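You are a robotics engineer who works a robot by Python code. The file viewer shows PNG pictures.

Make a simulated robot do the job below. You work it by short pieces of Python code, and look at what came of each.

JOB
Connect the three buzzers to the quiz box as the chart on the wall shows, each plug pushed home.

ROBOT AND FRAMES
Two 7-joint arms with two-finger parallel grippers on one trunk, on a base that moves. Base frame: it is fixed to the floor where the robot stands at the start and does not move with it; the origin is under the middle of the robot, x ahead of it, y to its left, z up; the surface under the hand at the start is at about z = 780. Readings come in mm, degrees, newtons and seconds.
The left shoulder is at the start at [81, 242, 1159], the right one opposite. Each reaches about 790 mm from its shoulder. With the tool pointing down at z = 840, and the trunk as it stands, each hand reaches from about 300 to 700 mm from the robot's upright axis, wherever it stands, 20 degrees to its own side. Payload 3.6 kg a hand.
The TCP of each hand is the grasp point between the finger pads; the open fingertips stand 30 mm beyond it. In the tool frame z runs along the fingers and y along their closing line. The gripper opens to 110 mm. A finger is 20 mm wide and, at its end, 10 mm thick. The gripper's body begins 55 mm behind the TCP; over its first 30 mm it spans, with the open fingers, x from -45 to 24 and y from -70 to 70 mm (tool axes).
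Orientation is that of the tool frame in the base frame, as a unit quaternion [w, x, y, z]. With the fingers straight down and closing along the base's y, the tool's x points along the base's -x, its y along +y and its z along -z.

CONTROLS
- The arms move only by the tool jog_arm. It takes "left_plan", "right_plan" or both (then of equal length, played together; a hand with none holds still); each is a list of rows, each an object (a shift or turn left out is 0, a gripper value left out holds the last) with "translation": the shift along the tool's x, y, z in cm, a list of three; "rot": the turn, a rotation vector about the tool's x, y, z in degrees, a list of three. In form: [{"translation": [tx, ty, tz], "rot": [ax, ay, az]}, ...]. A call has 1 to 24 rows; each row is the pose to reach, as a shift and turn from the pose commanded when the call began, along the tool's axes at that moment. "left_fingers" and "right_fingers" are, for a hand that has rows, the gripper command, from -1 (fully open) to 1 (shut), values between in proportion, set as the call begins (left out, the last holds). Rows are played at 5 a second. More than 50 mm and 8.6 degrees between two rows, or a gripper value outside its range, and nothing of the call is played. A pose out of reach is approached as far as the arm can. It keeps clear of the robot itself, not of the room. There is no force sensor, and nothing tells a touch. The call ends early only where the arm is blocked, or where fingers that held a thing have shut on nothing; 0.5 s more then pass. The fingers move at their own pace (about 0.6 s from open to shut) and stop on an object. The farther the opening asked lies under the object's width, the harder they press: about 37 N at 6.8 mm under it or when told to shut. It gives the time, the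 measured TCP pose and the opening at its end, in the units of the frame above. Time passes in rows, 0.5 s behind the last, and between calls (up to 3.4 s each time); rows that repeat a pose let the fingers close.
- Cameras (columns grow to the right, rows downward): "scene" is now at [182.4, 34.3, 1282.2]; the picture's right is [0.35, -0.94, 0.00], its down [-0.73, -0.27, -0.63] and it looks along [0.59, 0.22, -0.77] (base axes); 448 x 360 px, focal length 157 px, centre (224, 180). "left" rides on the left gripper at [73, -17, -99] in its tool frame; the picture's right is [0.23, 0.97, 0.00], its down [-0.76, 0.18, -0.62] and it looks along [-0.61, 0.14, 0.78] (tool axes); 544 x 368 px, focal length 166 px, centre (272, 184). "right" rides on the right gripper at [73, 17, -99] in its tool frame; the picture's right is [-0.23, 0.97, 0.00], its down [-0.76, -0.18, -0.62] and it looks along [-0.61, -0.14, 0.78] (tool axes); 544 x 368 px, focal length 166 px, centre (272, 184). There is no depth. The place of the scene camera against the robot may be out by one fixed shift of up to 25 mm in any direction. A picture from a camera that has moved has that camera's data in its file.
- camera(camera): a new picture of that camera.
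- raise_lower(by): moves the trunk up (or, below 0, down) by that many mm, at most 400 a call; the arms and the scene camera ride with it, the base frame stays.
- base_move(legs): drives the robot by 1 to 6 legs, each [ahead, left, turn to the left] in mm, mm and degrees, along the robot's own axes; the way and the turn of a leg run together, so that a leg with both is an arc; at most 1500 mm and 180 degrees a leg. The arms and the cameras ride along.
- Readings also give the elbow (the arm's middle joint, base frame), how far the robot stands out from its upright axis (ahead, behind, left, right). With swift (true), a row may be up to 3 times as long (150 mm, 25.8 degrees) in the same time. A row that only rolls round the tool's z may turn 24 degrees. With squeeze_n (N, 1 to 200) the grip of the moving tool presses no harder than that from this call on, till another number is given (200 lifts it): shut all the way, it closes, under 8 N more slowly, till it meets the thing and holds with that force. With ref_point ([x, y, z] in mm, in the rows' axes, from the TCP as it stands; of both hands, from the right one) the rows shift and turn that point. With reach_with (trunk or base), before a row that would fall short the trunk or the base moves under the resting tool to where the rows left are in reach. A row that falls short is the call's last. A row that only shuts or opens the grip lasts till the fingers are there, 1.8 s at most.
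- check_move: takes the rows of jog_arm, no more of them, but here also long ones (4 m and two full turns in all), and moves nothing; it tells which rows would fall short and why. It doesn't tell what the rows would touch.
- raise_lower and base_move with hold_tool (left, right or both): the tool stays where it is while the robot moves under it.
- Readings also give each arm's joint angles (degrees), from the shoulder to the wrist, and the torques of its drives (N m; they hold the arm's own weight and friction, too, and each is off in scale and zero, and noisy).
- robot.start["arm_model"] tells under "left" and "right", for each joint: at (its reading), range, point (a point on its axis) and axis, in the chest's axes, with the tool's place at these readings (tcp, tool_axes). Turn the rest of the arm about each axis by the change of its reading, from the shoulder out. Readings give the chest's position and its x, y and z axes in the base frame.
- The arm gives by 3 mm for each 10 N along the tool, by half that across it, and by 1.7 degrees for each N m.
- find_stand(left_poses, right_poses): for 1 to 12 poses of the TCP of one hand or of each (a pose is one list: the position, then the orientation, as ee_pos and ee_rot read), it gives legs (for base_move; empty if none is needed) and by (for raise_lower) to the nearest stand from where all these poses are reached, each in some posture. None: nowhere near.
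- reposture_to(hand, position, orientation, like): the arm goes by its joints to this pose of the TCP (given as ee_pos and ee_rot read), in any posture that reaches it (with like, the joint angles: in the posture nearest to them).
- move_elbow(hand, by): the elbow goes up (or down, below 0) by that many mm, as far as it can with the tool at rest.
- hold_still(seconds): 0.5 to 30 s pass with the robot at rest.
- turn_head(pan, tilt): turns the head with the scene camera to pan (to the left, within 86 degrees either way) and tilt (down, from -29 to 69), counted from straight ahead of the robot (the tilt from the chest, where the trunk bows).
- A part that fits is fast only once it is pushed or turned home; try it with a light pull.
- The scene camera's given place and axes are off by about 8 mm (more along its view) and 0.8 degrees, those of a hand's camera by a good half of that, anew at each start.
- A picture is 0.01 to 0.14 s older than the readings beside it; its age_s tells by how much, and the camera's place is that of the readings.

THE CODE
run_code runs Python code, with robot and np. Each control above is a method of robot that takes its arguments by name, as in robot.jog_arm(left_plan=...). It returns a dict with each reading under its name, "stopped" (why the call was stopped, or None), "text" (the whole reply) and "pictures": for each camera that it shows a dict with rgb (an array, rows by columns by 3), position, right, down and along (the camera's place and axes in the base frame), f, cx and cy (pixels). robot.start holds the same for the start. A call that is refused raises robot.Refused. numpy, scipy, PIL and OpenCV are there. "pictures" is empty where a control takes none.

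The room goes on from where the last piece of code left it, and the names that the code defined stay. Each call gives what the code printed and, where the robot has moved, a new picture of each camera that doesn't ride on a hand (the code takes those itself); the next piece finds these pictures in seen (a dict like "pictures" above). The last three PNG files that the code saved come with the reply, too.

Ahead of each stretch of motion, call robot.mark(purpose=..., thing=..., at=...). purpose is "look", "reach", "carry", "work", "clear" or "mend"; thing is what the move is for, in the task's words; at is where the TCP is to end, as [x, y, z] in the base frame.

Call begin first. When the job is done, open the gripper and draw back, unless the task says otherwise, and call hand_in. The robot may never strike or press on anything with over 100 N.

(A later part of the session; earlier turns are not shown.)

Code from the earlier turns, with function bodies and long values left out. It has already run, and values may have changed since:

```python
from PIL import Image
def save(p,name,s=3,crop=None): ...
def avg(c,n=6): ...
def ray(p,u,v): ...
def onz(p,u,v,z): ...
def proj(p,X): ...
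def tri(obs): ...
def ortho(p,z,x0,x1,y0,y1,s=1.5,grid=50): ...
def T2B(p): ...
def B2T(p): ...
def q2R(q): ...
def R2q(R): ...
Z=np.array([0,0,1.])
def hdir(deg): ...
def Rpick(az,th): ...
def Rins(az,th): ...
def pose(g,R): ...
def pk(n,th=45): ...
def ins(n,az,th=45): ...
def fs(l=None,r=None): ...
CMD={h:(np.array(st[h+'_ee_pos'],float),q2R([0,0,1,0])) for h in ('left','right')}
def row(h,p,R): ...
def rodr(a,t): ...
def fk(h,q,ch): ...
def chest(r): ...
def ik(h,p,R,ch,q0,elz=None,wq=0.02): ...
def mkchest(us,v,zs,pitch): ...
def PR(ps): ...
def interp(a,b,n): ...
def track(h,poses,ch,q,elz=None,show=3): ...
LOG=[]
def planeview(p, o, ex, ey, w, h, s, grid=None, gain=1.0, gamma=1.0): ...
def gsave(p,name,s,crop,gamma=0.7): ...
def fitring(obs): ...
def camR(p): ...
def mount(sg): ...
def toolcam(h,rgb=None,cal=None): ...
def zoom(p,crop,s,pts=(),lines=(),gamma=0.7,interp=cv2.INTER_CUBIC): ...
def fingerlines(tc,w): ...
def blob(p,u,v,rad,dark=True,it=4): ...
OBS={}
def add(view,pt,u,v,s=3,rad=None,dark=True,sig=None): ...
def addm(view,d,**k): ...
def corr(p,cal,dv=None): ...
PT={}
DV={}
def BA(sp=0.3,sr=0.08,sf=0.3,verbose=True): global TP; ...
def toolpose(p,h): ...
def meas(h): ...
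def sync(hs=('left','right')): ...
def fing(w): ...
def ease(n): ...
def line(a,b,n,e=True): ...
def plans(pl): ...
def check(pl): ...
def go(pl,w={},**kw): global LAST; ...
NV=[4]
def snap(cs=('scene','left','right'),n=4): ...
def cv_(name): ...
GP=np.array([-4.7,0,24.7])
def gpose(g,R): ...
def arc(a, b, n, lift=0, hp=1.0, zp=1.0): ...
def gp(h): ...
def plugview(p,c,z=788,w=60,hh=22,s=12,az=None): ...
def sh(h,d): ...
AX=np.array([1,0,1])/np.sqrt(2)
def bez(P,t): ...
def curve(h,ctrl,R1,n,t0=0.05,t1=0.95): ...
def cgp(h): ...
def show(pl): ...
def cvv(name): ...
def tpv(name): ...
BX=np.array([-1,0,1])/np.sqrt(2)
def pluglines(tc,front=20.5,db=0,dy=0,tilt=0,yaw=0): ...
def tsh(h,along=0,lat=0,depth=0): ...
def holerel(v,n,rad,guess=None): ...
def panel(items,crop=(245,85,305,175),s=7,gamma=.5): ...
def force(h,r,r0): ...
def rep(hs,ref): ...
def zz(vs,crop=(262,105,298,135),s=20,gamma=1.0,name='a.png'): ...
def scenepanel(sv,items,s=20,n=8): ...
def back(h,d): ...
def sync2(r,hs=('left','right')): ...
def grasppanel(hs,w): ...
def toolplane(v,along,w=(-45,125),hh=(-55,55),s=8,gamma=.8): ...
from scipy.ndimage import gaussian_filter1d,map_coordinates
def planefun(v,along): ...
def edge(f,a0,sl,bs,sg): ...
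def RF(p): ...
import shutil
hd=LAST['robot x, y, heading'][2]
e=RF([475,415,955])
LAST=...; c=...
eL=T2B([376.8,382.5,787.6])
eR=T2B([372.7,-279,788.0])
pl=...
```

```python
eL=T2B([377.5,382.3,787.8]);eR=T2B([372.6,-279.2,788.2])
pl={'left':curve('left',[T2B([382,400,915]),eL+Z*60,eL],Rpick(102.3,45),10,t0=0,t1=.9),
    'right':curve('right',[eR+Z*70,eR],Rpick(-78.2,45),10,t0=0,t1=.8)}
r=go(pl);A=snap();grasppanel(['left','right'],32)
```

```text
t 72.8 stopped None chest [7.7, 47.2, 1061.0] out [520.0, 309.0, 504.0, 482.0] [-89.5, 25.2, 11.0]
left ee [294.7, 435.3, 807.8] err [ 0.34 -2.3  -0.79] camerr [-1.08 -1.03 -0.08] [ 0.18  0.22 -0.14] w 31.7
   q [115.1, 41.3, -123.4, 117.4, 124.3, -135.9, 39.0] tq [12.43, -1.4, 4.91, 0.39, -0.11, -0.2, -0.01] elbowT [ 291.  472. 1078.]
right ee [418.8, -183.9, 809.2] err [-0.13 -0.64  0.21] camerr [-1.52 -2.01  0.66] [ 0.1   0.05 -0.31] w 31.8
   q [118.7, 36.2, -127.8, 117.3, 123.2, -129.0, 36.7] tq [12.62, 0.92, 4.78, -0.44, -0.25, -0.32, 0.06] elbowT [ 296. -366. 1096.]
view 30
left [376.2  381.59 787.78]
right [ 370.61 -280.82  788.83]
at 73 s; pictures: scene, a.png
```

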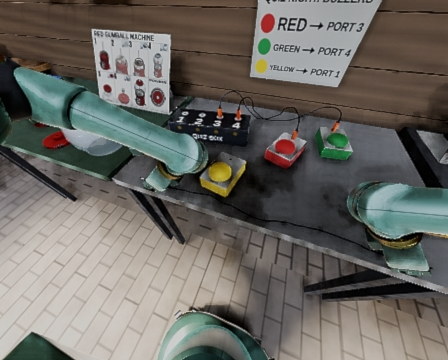

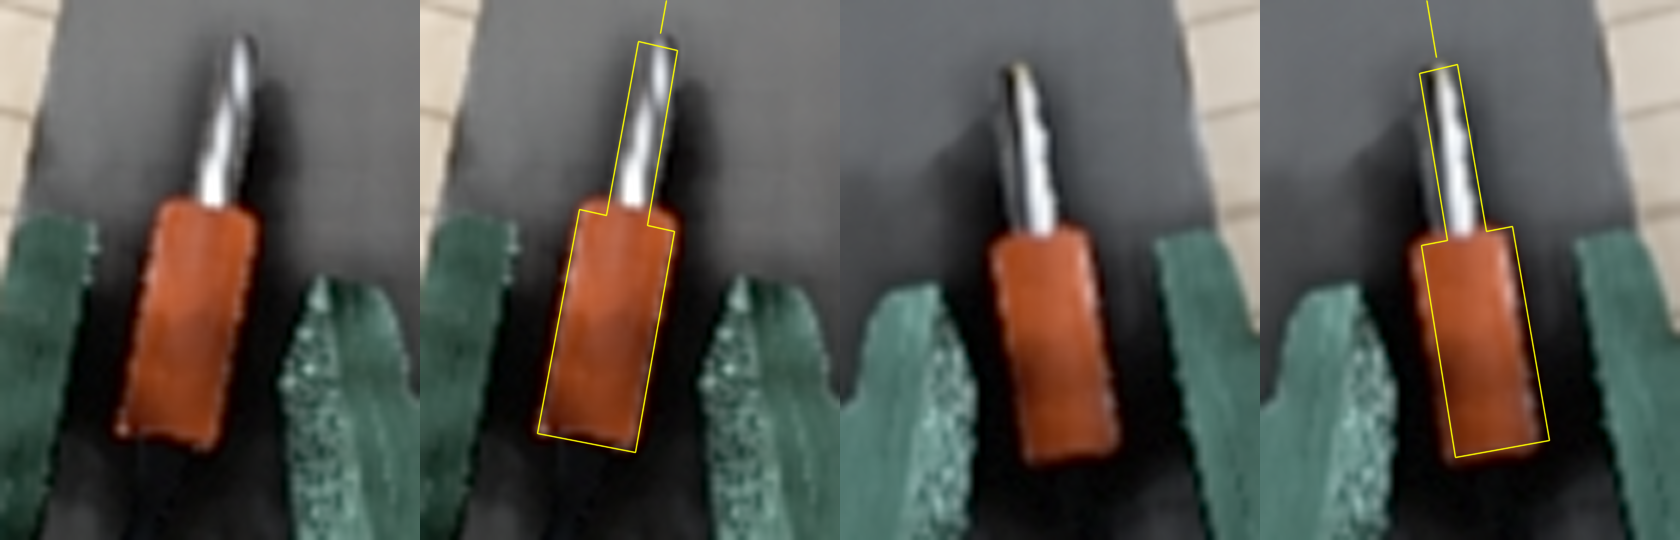

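```python
REF=LAST
r=go({'left':[tsh('left',0.5,0,0)]*2,'right':[tsh('right',0,-1.0,0.3)]*2},{'left':0,'right':0});rep(['left','right'],REF);A=snap();grasppanel(['left','right'],12)
shutil.copy('a.png','g.png')
eL=PT['p1']+Z*(50+11)-hdir(11.8-35)*1.3;eR=PT['ys']+Z*(49+10)-hdir(11.8+76)*1.5
pl={'left':curve('left',[cgp('left')+T2B([15,-35,250]),eL+T2B([-70,-10,170]),eL],Rins(11.8-35,45),22,t0=.03,t1=.85),
    'right':curve('right',[cgp('right')+T2B([5,50,250]),eR+T2B([-15,-90,180]),eR],Rins(11.8+76,45),22,t0=.03,t1=.85)}
show(pl);c=check(pl);print(c)
for h in pl: track(h,pl[h],chest(LAST),np.array(LAST[h+'_joint angles']),show=3)
```

```text
t 73.6 stopped None chest [7.6, 47.1, 1060.9] out [521.0, 309.0, 504.0, 482.0] [-89.4, 25.2, 11.0]
left ee [295.3, 436.9, 808.7] err [ 1.05 -1.19  0.11] camerr [ 0.43 -1.64  2.08] [ 0.26  0.11 -0.1 ] w 11.7
   q [115.0, 41.4, -123.4, 117.3, 124.2, -136.0, 38.8] tq [13.17, -1.87, 4.51, 0.47, -0.06, -0.23, 0.07] elbowT [ 293.  471. 1080.]
right ee [419.1, -184.3, 808.0] err [-0.81 -1.24 -0.69] camerr [ 0.02 -2.    0.57] [ 0.06  0.05 -0.3 ] w 11.8
   q [118.6, 36.2, -127.6, 117.0, 123.2, -129.0, 36.4] tq [12.9, 0.51, 4.46, -0.47, -0.43, -0.43, 0.11] elbowT [ 297. -367. 1095.]
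left force on hand: along -0.3 lat 0.5 depth 0.8
right force on hand: along -0.6 lat 0.7 depth -0.3
view 31
left [377.59 381.21 789.95]
right [ 373.12 -281.14  788.45]
left
  gp [379. 380. 807.] tip [378. 429. 806.] step 19 1.3
  gp [382. 378. 829.] tip [380. 426. 825.] step 23 4.2
  gp [387. 375. 853.] tip [383. 423. 846.] step 25 4.8
  gp [393. 373. 878.] tip [388. 420. 867.] step 27 5.3
  gp [402. 372. 903.] tip [396. 418. 888.] step 27 5.7
  gp [414. 371. 927.] tip [406. 415. 908.] step 27 6.0
  gp [428. 371. 950.] tip [419. 413. 927.] step 26 6.3
  gp [444. 373. 970.] tip [435. 412. 942.] step 25 6.5
  gp [463. 375. 987.] tip [453. 411. 956.] step 24 6.6
  gp [ 483.  377. 1000.] tip [473. 410. 965.] step 23 6.6
  gp [ 504.  381. 1010.] tip [494. 409. 972.] step 22 6.6
  gp [ 525.  384. 1015.] tip [516. 409. 974.] step 21 6.5
  gp [ 547.  388. 1017.] tip [539. 409. 973.] step 21 6.4
  gp [ 568.  393. 1014.] tip [561. 409. 969.] step 21 6.1
  gp [ 587.  396. 1008.] tip [582. 409. 961.] step 21 5.8
  gp [606. 400. 999.] tip [602. 409. 951.] step 21 5.4
  gp [622. 403. 987.] tip [619. 408. 939.] step 21 4.9
  gp [636. 406. 973.] tip [635. 408. 925.] step 20 4.4
  gp [648. 408. 958.] tip [648. 408. 910.] step 19 2.7
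  gp [658. 410. 943.] tip [658. 410. 895.] step 18 0.0
  gp [665. 411. 929.] tip [665. 411. 881.] step 16 0.0
  gp [671. 412. 916.] tip [671. 412. 868.] step 14 0.0
right
  gp [ 374. -275.  807.] tip [ 374. -323.  806.] step 20 1.1
  gp [ 376. -268.  829.] tip [ 375. -317.  824.] step 23 3.7
  gp [ 378. -259.  852.] tip [ 377. -307.  845.] step 26 4.2
  gp [ 381. -246.  877.] tip [ 380. -293.  865.] step 28 4.7
  gp [ 386. -230.  901.] tip [ 385. -276.  885.] step 29 5.0
  gp [ 392. -210.  924.] tip [ 390. -255.  904.] step 30 5.3
  gp [ 400. -187.  945.] tip [ 398. -229.  921.] step 31 5.6
  gp [ 408. -161.  964.] tip [ 406. -200.  936.] step 31 5.8
  gp [ 418. -132.  979.] tip [ 416. -169.  947.] step 32 5.9
  gp [ 429. -101.  990.] tip [ 426. -134.  955.] step 32 5.9
  gp [440. -69. 997.] tip [437. -98. 959.] step 32 5.9
  gp [ 451.  -37. 1001.] tip [449. -62. 959.] step 32 5.8
  gp [ 462.   -5. 1000.] tip [460. -26. 956.] step 32 5.7
  gp [472.  26. 995.] tip [470.   9. 949.] step 31 5.4
  gp [481.  55. 986.] tip [480.  42. 940.] step 30 5.2
  gp [489.  81. 975.] tip [488.  72. 927.] step 29 4.8
  gp [496. 104. 961.] tip [496.  99. 913.] step 27 4.4
  gp [502. 124. 946.] tip [502. 122. 897.] step 26 3.9
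  gp [507. 140. 929.] tip [507. 140. 881.] step 24 2.4
  gp [510. 154. 913.] tip [510. 154. 865.] step 21 0.0
  gp [512. 164. 898.] tip [512. 164. 849.] step 18 0.0
  gp [513. 171. 884.] tip [513. 171. 836.] step 15 0.0
every row is in reach
left [ 125.   48. -118.  120.  132. -135.   36.] err 0.0 elb [ 262.  497. 1116.]
left [ 133.   54. -109.  115.  138. -132.   31.] err 0.0 elb [ 228.  522. 1138.]
left [ 133.   58.  -99.  103.  138. -124.   23.] err 0.0 elb [ 214.  532. 1139.]
left [ 128.   58.  -91.   89.  133. -110.   14.] err 0.0 elb [ 217.  533. 1126.]
left [120.  58. -86.  78. 127. -91.   4.] err 0.0 elb [ 225.  533. 1103.]
left [110.  57. -82.  71. 124. -72.  -5.] err 0.0 elb [ 232.  531. 1072.]
left [104.  53. -81.  62. 125. -65. -14.] err 0.0 elb [ 250.  517. 1051.]
left [102.  52. -80.  60. 125. -64. -16.] err 0.0 elb [ 255.  512. 1046.]
right [ 128.   41. -121.  120.  132. -128.   32.] err 0.0 elb [ 272. -384. 1135.]
right [ 135.   43. -111.  116.  143. -124.   25.] err 0.0 elb [ 255. -391. 1164.]
right [ 134.   38. -100.  106.  148. -116.   21.] err 0.0 elb [ 266. -371. 1174.]
right [ 128.   31.  -90.   97.  142. -102.   17.] err 0.0 elb [ 294. -338. 1157.]
right [118.  25. -84.  92. 128. -83.  13.] err 0.0 elb [ 322. -304. 1116.]
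right [106.  19. -82.  89. 113. -66.   9.] err 0.0 elb [ 336. -276. 1060.]
right [100.  13. -83.  83. 106. -59.   6.] err 0.0 elb [ 342. -243. 1026.]
right [ 99.  12. -84.  81. 105. -57.   5.] err 0.0 elb [ 342. -236. 1019.]
at 74 s; pictures: scene, a.png, g.png
```

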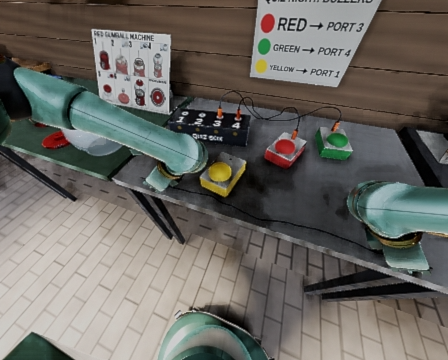

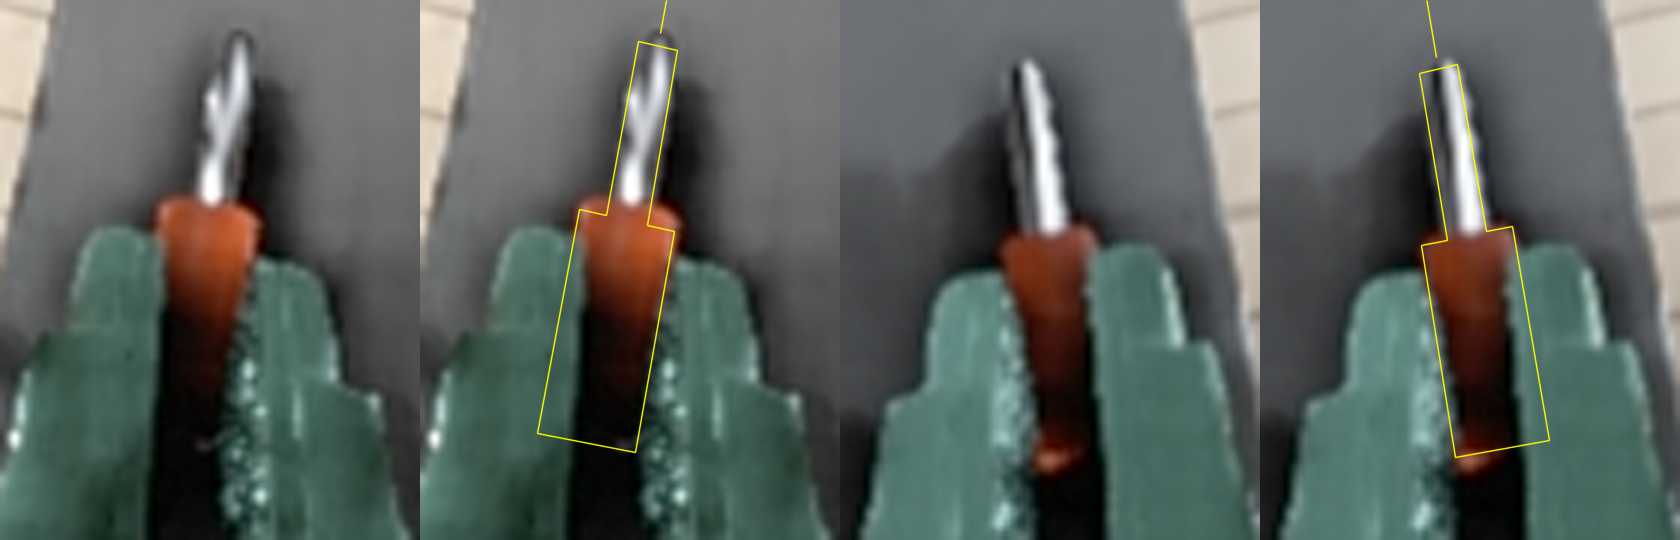

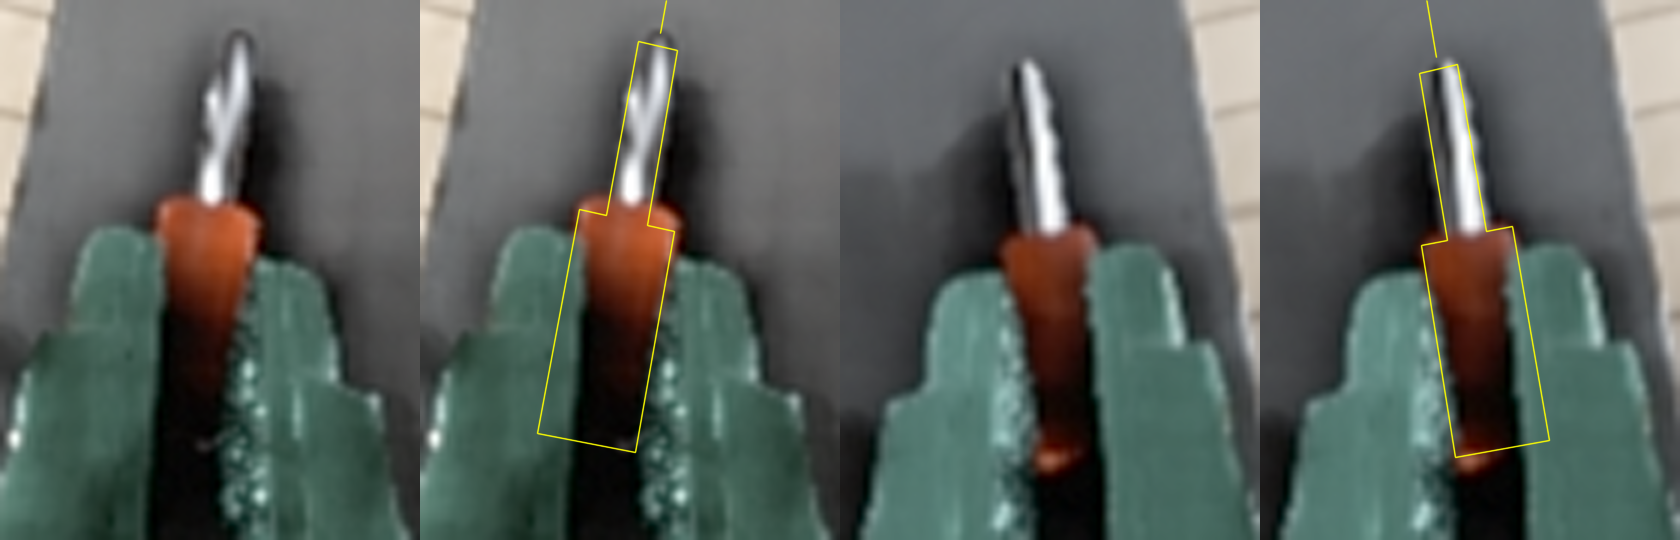

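```python
robot.mark(purpose='carry',thing='plugs of the near lead to port 1 and the yellow buzzer',at=pl['left'][-1][0].tolist())
r=go(pl);A=snap();i=NV[0]-1
save(A['scene'],'scene.png',3)
Image.fromarray(np.vstack([zoom(A[h],(0,0,544,250),3) for h in ('left','right')])).save('b.png')
uvL=holerel('L%d'%i,'p1',5.5);uvR=holerel('R%d'%i,'ys',7)
panel([('L%d'%i,uvL),('R%d'%i,uvR)],crop=(245,80,305,175))
```

```text
t 78.6 stopped None chest [8.1, 47.3, 1061.0] out [765.0, 309.0, 541.0, 340.0] [-89.5, 25.2, 11.0]
left ee [553.4, 548.0, 930.2] err [ 0.05 -0.99 -0.36] camerr [-0.74 -1.21  0.11] [ 0.26  0.3  -0.07] w 11.7
   q [101.3, 52.2, -78.3, 60.6, 123.6, -65.4, -14.8] tq [17.44, 0.91, 5.9, 1.43, 0.33, 0.52, 0.05] elbowT [ 253.  514. 1044.]
right ee [468.1, 253.3, 895.1] err [ 1.45  1.61 -3.4 ] camerr [ 1.16  1.65 -1.42] [-0.05  0.14 -0.02] w 11.8
   q [98.1, 11.5, -82.8, 80.8, 104.2, -58.2, 5.0] tq [17.35, 0.02, 7.06, 0.75, 0.0, 0.51, 0.1] elbowT [ 341. -234. 1012.]
view 32
L32 p1 seen: along 61.0 lat 1.4 depth 2.1 | by pose: lat 1.3 depth 2.0 [283.22 106.08]
R32 ys seen: along 57.6 lat 1.8 depth 2.4 | by pose: lat 0.9 depth -0.1 [270.3  113.02]
at 79 s; pictures: scene, scene.png, b.png, a.png
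```

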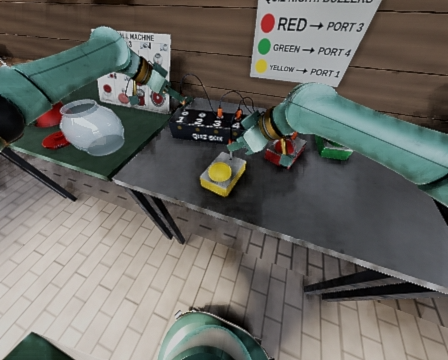

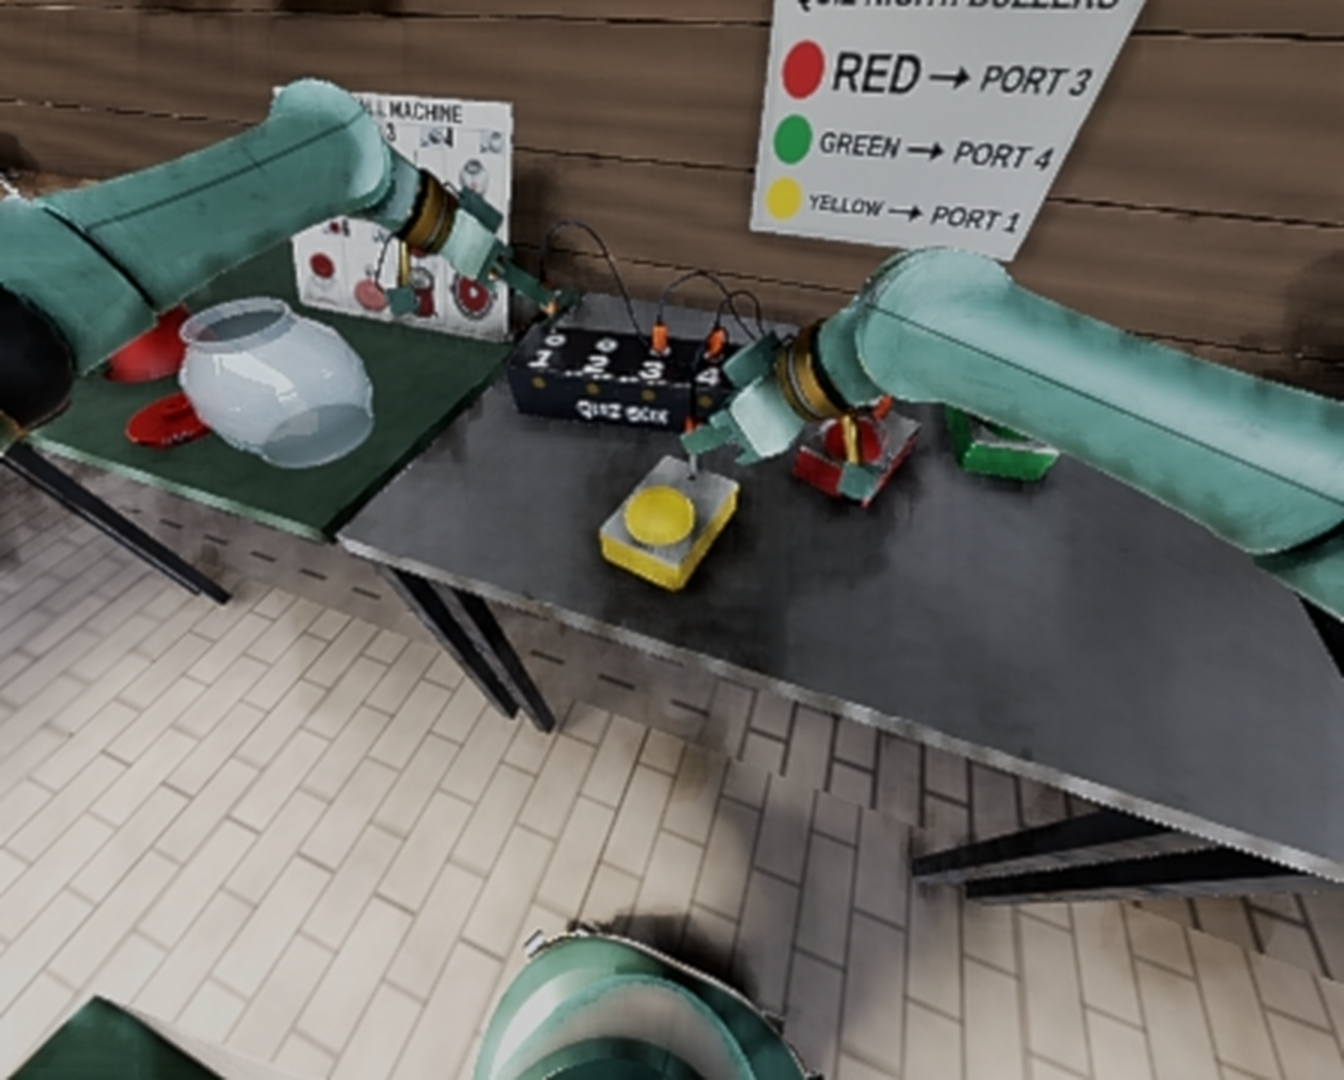

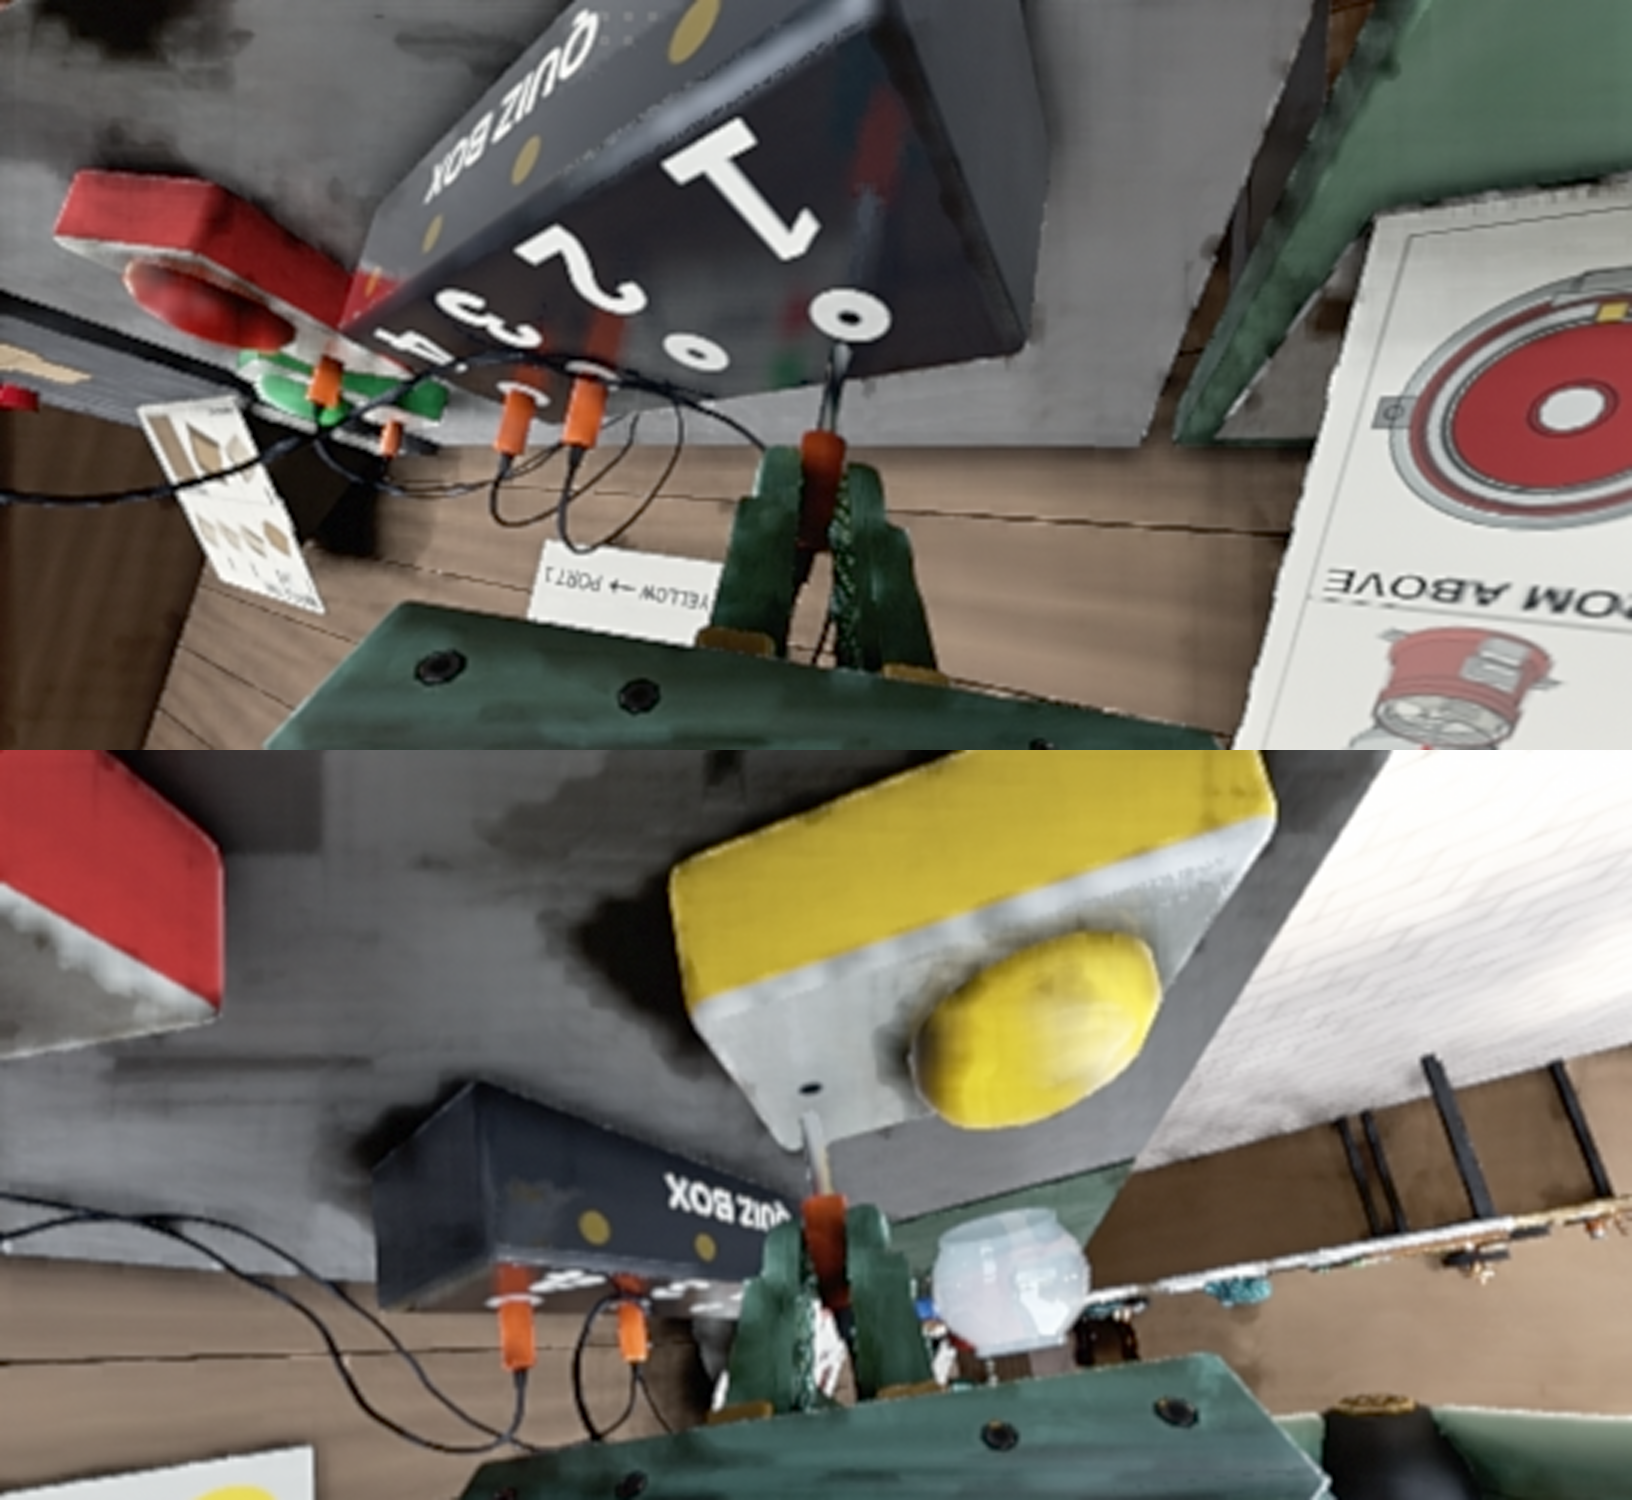

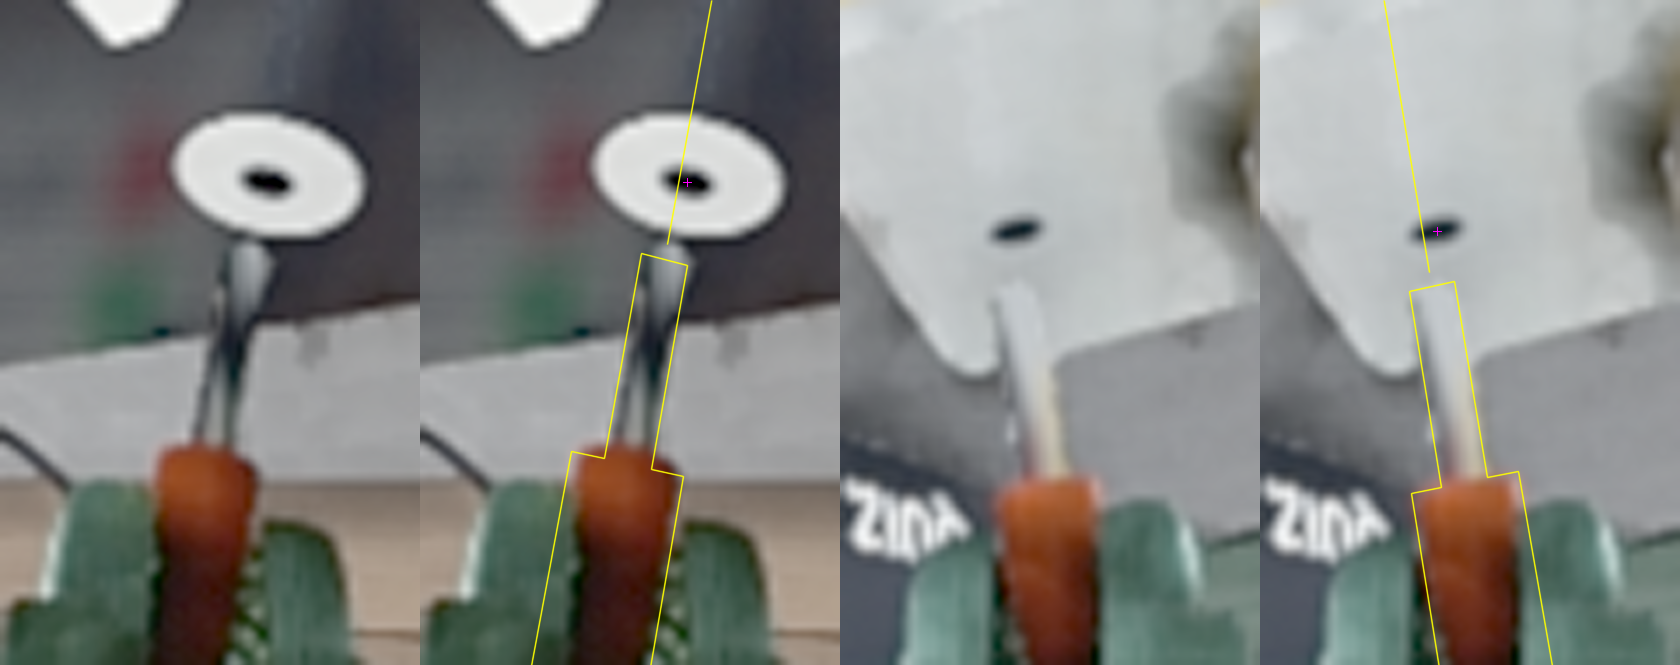

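```python
add('L32','p1',*uvL,s=1,sig=.25);add('L32','p2',696,353,rad=3.5,sig=.35);add('L32','cFL',1140,445)
add('R32','ys',*uvR,s=1,sig=.25)
BA(sp=0.8,sr=0.15,verbose=('p1','ys'))
for v,n in (('L7','p4'),('L25','p3'),('L32','p1'),('R7','gs'),('R17','rs'),('R32','ys')):
    p,R=tpv(v);d=R.T@(PT[n]-p)-GP;print(v,'hole: along %.1f lat %.2f depth %.2f'%(d@AX,d[1],d@BX))
for v,al,aL,aR,sl,uv in (('R17',57.0,-22.7,102,.02,(266.94,113.7)),('R32',57.0,-19.5,105,.02,uvR)):
    f,inv=planefun(v,al);b1=np.arange(-35,30,1.);b2=np.arange(-38,-12,1.)
    e1=edge(f,aL,sl,b1,1);e2=edge(f,aR,sl,b2,-1);k1=np.polyfit(b1,e1,1);k2=np.polyfit(b2,e2,1);bm=b2.mean()
    ln=(np.polyval(k2,bm)-np.polyval(k1,bm))/np.hypot(1,k1[0]);ho=inv(uv)
    print(v,k1,k2,'len',ln,'hole',np.round(ho,2),'norm depth',(ho[1]+148)*124/ln-148)
# ring size as a depth gauge for the left hand
for v,n in (('L7','p4'),('L25','p3'),('L32','p1')):
    f,inv=planefun(v,61.5);c=inv(OBS[(v,n)][:2]);rr=[]
    for t in np.radians(np.r_[-40:41:4,140:221:4]):
        s=np.arange(9,16,.02);d=gaussian_filter1d(f(c[0]+s*np.cos(t),c[1]+s*np.sin(t)),12,order=1);rr.append(s[np.argmin(d)])
    print(v,np.round(c,2),np.mean(rr),'norm depth',(c[1]+141)*12.8/np.mean(rr)-141)
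```

```text
chi2 117.93991180947967 dof 258
scene [11.48 -7.46 12.71 -0.58  0.03  0.28  0.18] [1.41 1.71 1.72 0.2  0.15 0.14 0.3 ]
left [ 1.11 -1.4   0.78 -0.04 -0.36 -0.62  0.04] [0.23 0.3  0.4  0.1  0.08 0.07 0.21]
right [-3.8  -1.54 -5.87  0.23 -0.15 -0.21 -0.18] [0.25 0.36 0.45 0.13 0.09 0.08 0.24]
p1 [573.57 540.34 855.62] [671.94 411.63] [0.41 0.45 0.5 ]
ys [467.35 274.08 825.63] [513.52 172.72] [0.39 0.47 0.54]
L7 hole: along 62.1 lat -0.23 depth 3.05
L25 hole: along 61.6 lat 0.41 depth 1.95
L32 hole: along 60.9 lat 1.37 depth 1.88
R7 hole: along 62.8 lat 5.94 depth 1.59
R17 hole: along 57.4 lat -1.50 depth 1.69
R32 hole: along 56.6 lat 1.86 depth 0.48
R17 [  0.03 -21.5 ] [  0.03 102.99] len 124.44279155849192 hole [-1.46  1.11] norm depth 0.5790370269472476
R32 [  0.05 -18.33] [  0.05 105.85] len 124.13681875990889 hole [1.84 1.36] norm depth 1.1922344084755707
L7 [-0.35  2.18] 12.30999999999993 norm depth 7.875417965205173
L25 [0.36 1.86] 12.304285714285644 norm depth 7.6183426868761615
L32 [1.49 2.87] 12.401428571428498 norm depth 7.496865885098941
at 79 s; pictures: none, as the robot has not moved
```

```python
REF=LAST
robot.mark(purpose='work',thing='push the plugs into port 1 and the yellow buzzer',at=tsh('left',40)[0].tolist())
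pl={'left':[tsh('left',a,1.0*k,-.3*k) for a,k in ((3,.7),(6.5,1),(10,1),(13,1),(16.5,1))],
    'right':[tsh('right',a,1.9*k,-.3*k) for a,k in ((2,.7),(4.5,1),(7.5,1),(10.5,1),(14,1))]}
r=go(pl);rep(pl,REF);A=snap();i=NV[0]-1
holerel('L%d'%i,'p1',0);holerel('R%d'%i,'ys',0)
zz([['L%d'%i,'R%d'%i]],crop=(262,104,298,140))
```

```text
t 80.8 stopped None chest [9.2, 48.4, 1061.0] out [766.0, 309.0, 541.0, 342.0] [-89.4, 25.2, 11.0]
left ee [554.0, 550.4, 913.2] err [ 0.53  0.37 -0.86] camerr [-0.61 -1.4  -1.05] [-0.13  0.14 -0.08] w 11.7
   q [98.9, 52.2, -77.5, 60.3, 123.5, -63.4, -16.8] tq [17.19, 1.18, 5.94, 1.36, 0.39, 0.6, 0.08] elbowT [ 253.  513. 1032.]
right ee [466.3, 251.5, 884.5] err [1.56 0.04 0.  ] camerr [ 0.75  1.04 -0.96] [-0.06 -0.09 -0.12] w 11.8
   q [96.7, 11.9, -83.4, 81.8, 101.9, -56.7, 5.3] tq [16.19, 0.3, 6.65, 2.0, 0.31, 0.45, 0.15] elbowT [ 339. -234. 1005.]
left force on hand: along 0.1 lat -0.1 depth -0.3
right force on hand: along -0.2 lat -2.2 depth 1.0
view 33
L33 p1 seen: along 43.2 lat 0.7 depth 1.6 | by pose: lat 0.7 depth 1.6 [279.45 123.47]
R33 ys seen: along 43.7 lat -0.9 depth 0.9 | by pose: lat -0.9 depth 0.9 [269.61 126.29]
at 81 s; pictures: scene, a.png
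```

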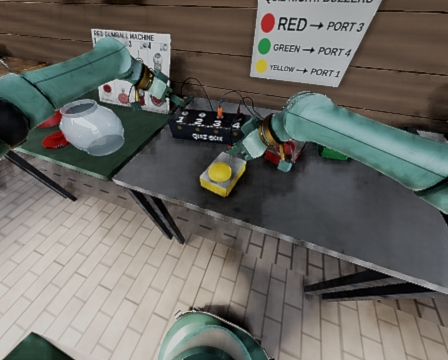

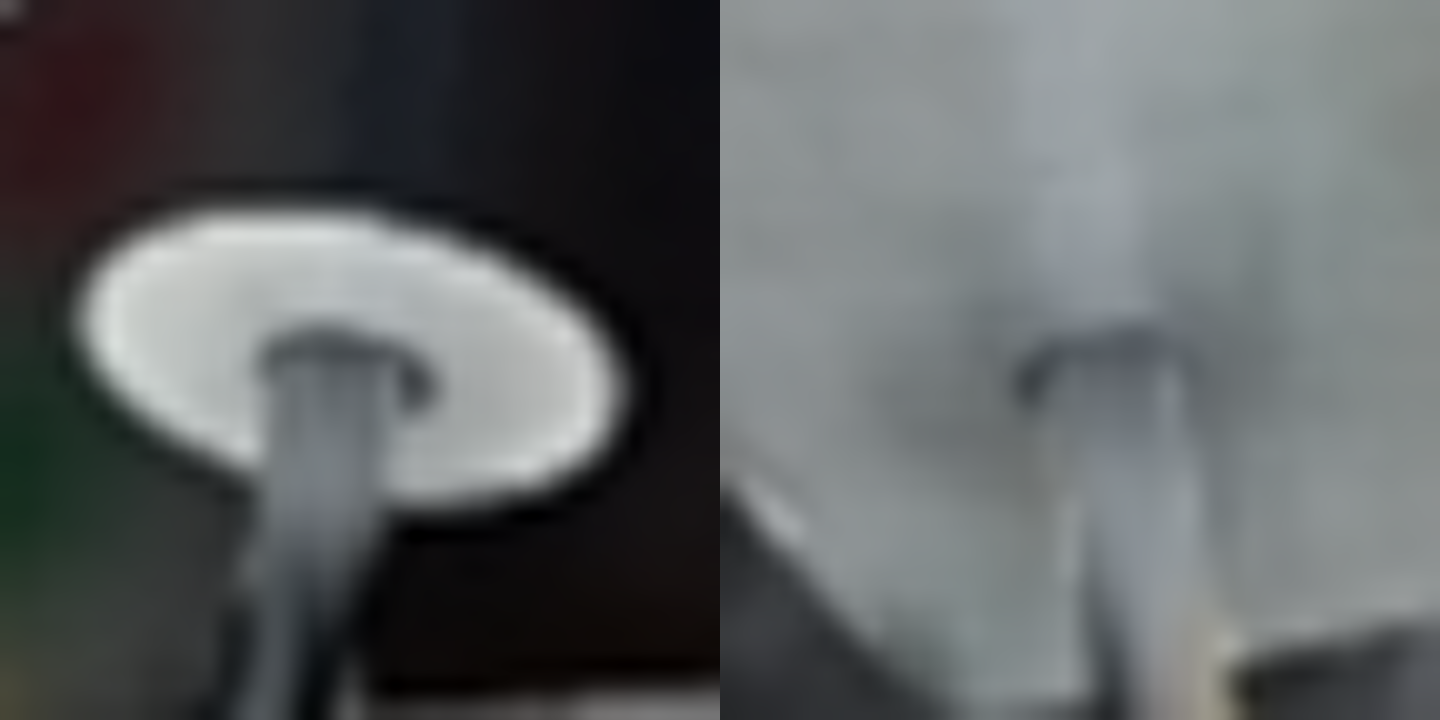

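```python
pl={'left':line(CMD['left'],tsh('left',30.5,0.1),6),'right':line(CMD['right'],tsh('right',31.5,-0.3),6)}
r=go(pl);rep(pl,REF);A=snap();i=NV[0]-1
holerel('L%d'%i,'p1',0);holerel('R%d'%i,'ys',0)
over={h:(r[h+'_ee_pos'][2]+meas(h)[0][2])/2-CMD[h][0][2]+0.7 for h in pl};print('over',over)
if all(4.5<o<10 for o in over.values()):
    robot.mark(purpose='work',thing='light pull on the plugs in port 1 and the yellow buzzer',at=tsh('left',-over['left']-2.7)[0].tolist())
    pl={h:line(CMD[h],tsh(h,-over[h]-2.7),3) for h in pl}
    r=go(pl);rep(pl,REF);A=snap();holerel('L%d'%(i+1),'p1',0);holerel('R%d'%(i+1),'ys',0)
j=NV[0]-1
zz([['L%d'%i,'R%d'%i],['L%d'%j,'R%d'%j]],crop=(250,120,305,165),s=14,gamma=.6)
```

```text
t 82.4 stopped None chest [7.6, 48.1, 1062.2] out [765.0, 309.0, 541.0, 342.0] [-89.4, 25.2, 11.0]
left ee [552.1, 549.4, 889.5] err [-1.41 -0.72  5.94] camerr [-2.02 -0.82  6.14] [-0.06 -0.79  0.19] w 11.7
   q [95.3, 52.1, -76.5, 60.3, 122.3, -59.6, -19.6] tq [8.22, -0.02, 1.56, 2.09, 0.03, -1.03, 0.17] elbowT [ 255.  513. 1020.]
right ee [466.4, 250.9, 858.7] err [ 1.36 -0.55  5.7 ] camerr [-0.3  -0.04  6.53] [ 0.59 -0.16 -0.09] w 11.8
   q [93.3, 11.9, -83.6, 80.8, 99.5, -54.3, 2.8] tq [9.58, 0.72, 0.82, 1.57, 0.12, -1.09, 0.15] elbowT [ 340. -235.  990.]
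left force on hand: along -11.4 lat 2.9 depth -0.3
right force on hand: along -13.2 lat -3.1 depth -0.4
view 34
L34 p1 seen: along 20.3 lat 0.2 depth 2.6 | by pose: lat 0.2 depth 2.6 [274.41 147.55]
R34 ys seen: along 20.0 lat -1.6 depth 1.6 | by pose: lat -1.6 depth 1.6 [272.93 150.37]
over {'left': np.float64(6.7410806725582235), 'right': np.float64(6.818934124526732)}
t 83.2 stopped None chest [9.0, 47.5, 1061.5] out [766.0, 309.0, 541.0, 341.0] [-89.4, 25.2, 11.0]
left ee [552.9, 549.9, 890.6] err [-0.61 -0.22 -2.4 ] camerr [-0.38 -1.53 -1.81] [-0.08  0.19 -0.1 ] w 11.7
   q [96.0, 52.0, -76.6, 60.1, 122.6, -61.2, -18.7] tq [19.23, 1.35, 6.7, 1.35, 0.62, 0.7, 0.08] elbowT [ 256.  515. 1025.]
right ee [466.6, 251.4, 859.1] err [ 1.56 -0.05 -3.42] camerr [-0.01 -1.06 -3.9 ] [-0.12  0.15 -0.08] w 11.8
   q [94.0, 11.7, -83.8, 81.0, 100.0, -55.3, 3.7] tq [18.65, -0.37, 8.21, 1.57, 0.07, 0.94, 0.14] elbowT [ 341. -236.  994.]
left force on hand: along 3.0 lat 0.7 depth 1.3
right force on hand: along 2.7 lat -0.4 depth -0.3
view 35
L35 p1 seen: along 21.4 lat 0.6 depth 1.3 | by pose: lat 0.6 depth 1.3 [275.27 146.02]
R35 ys seen: along 18.8 lat -1.5 depth 3.0 | by pose: lat -1.5 depth 3.0 [273.53 152.  ]
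at 83 s; pictures: scene, a.png
```

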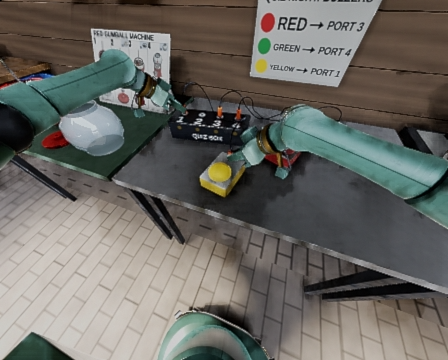

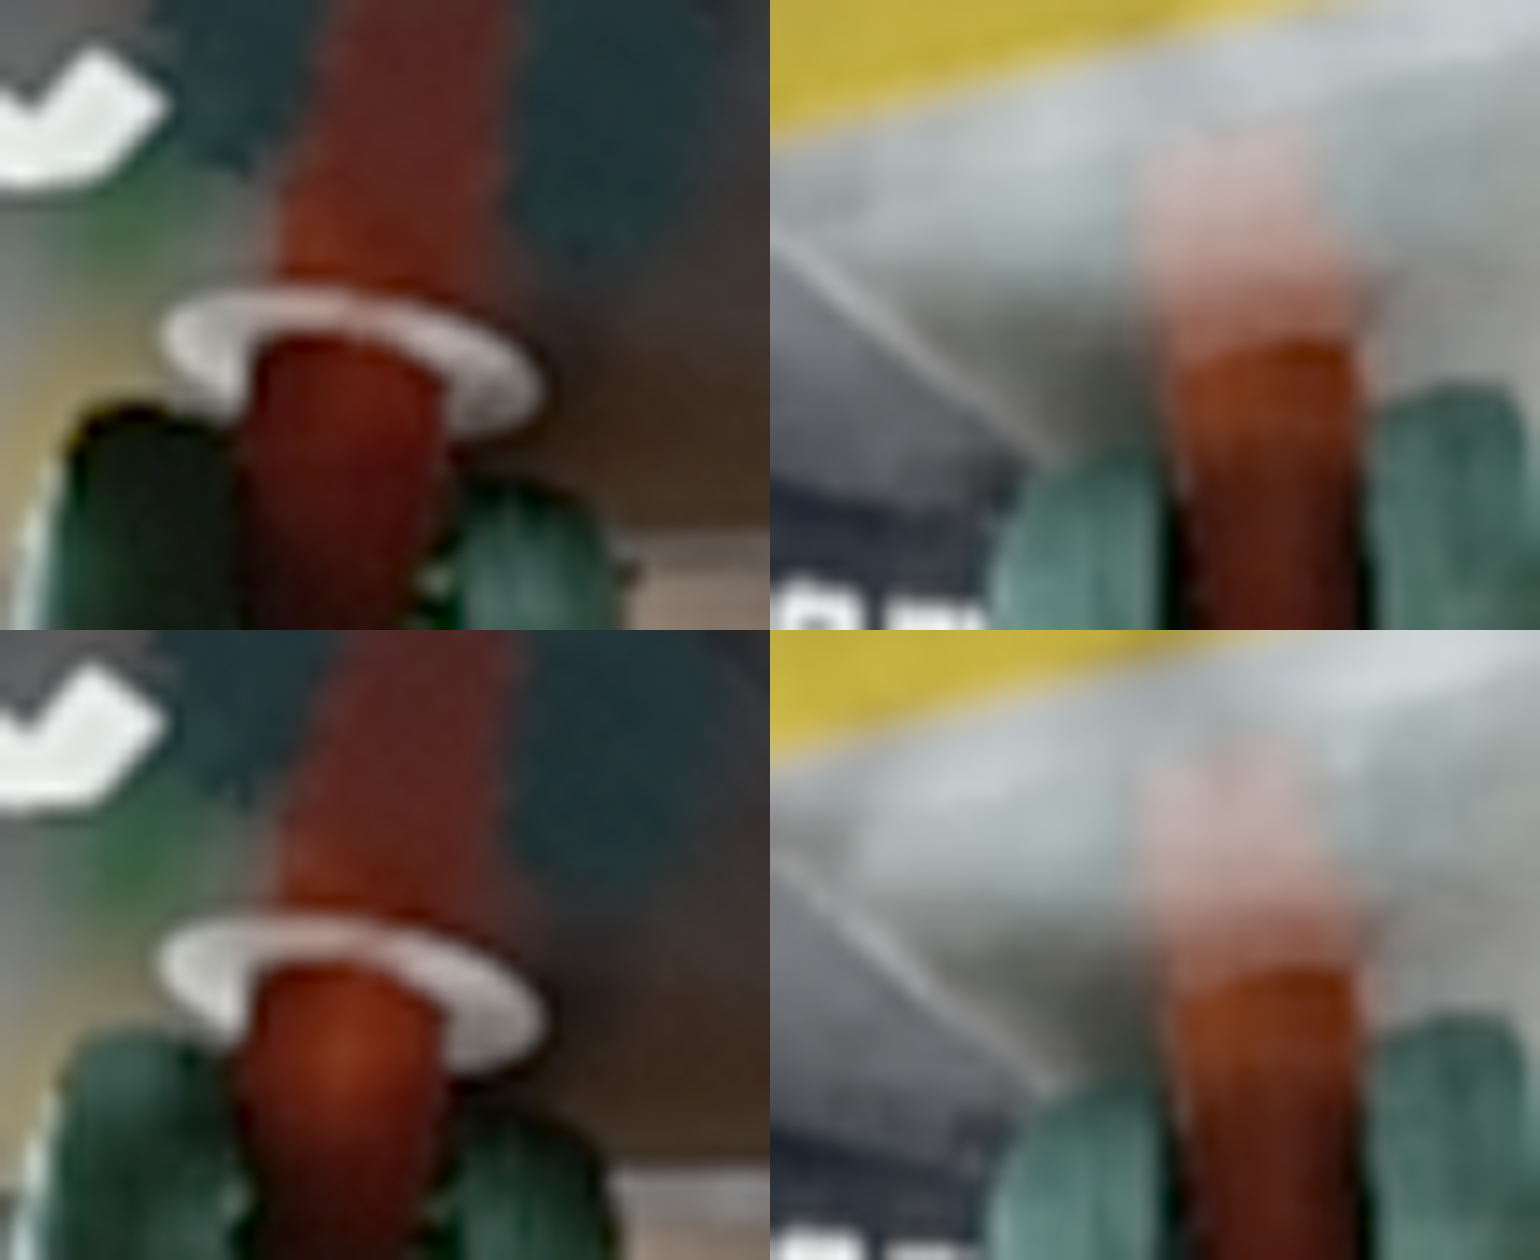

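```python
eL=back('left',175);eR=T2B([455,-30,965])
robot.mark(purpose='clear',thing='plugs in port 1 and the yellow buzzer',at=gpose(eL,CMD['left'][1])[0].tolist())
r=go({'left':[tsh('left',1.6)],'right':[tsh('right',2.0)]},{'left':34,'right':34})
pl={'left':curve('left',[eL],CMD['left'][1],9),'right':curve('right',[back('right',130),eR],CMD['right'][1],9)}
c=check(pl);print(c)
if 'every row' in c:
    r=go(pl);A=snap(n=6)
    save(A['scene'],'scene.png',7,(150,50,380,215))
    Image.fromarray(np.vstack([zoom(A[h],(60,0,400,150),5)[::-1,::-1] for h in ('left','right')])).save('b.png')
```

```text
t 84.2 stopped None chest [9.3, 47.8, 1062.7] out [771.0, 309.0, 542.0, 341.0] [-89.4, 25.2, 11.0]
left ee [552.0, 551.6, 891.6] err [-1.51  1.48  0.2 ] camerr [-1.8  -0.13 -0.61] [ 0.11 -0.25 -0.04] w 33.5
   q [97.2, 52.3, -79.2, 60.2, 123.8, -59.6, -19.8] tq [16.82, 1.36, 6.25, 1.71, 0.26, 0.6, 0.08] elbowT [ 253.  515. 1032.]
right ee [465.1, 250.9, 860.1] err [ 0.06 -0.55 -0.42] camerr [ 0.15 -0.2   0.76] [-0.01 -0.19 -0.01] w 33.5
   q [93.9, 11.8, -83.8, 81.1, 99.6, -55.1, 3.6] tq [16.5, 0.19, 6.83, 1.33, -0.05, 0.53, 0.11] elbowT [ 333. -235.  993.]
every row is in reach
t 86.6 stopped None chest [9.2, 47.8, 1062.8] out [670.0, 309.0, 603.0, 527.0] [-89.4, 25.2, 11.0]
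left ee [441.4, 597.0, 1016.4] err [ 1.62 -1.87 -0.34] camerr [-0.05 -1.28 -0.04] [ 0.15 -0.17 -0.14] w 33.5
   q [108.3, 72.1, -74.6, 78.3, 131.0, -79.4, -7.3] tq [12.34, -1.21, 6.82, 0.92, 0.41, 0.52, 0.0] elbowT [ 164.  573. 1067.]
right ee [449.5, 43.0, 978.0] err [-1.22  0.09 -1.14] camerr [-1.66 -0.66 -1.42] [-0.02 -0.34 -0.03] w 33.5
   q [103.0, 48.9, -75.5, 111.7, 122.4, -68.4, 2.9] tq [14.01, 0.92, 6.7, -0.53, 0.1, 0.46, 0.14] elbowT [ 259. -414. 1050.]
view 36
at 87 s; pictures: scene, scene.png, b.png
```

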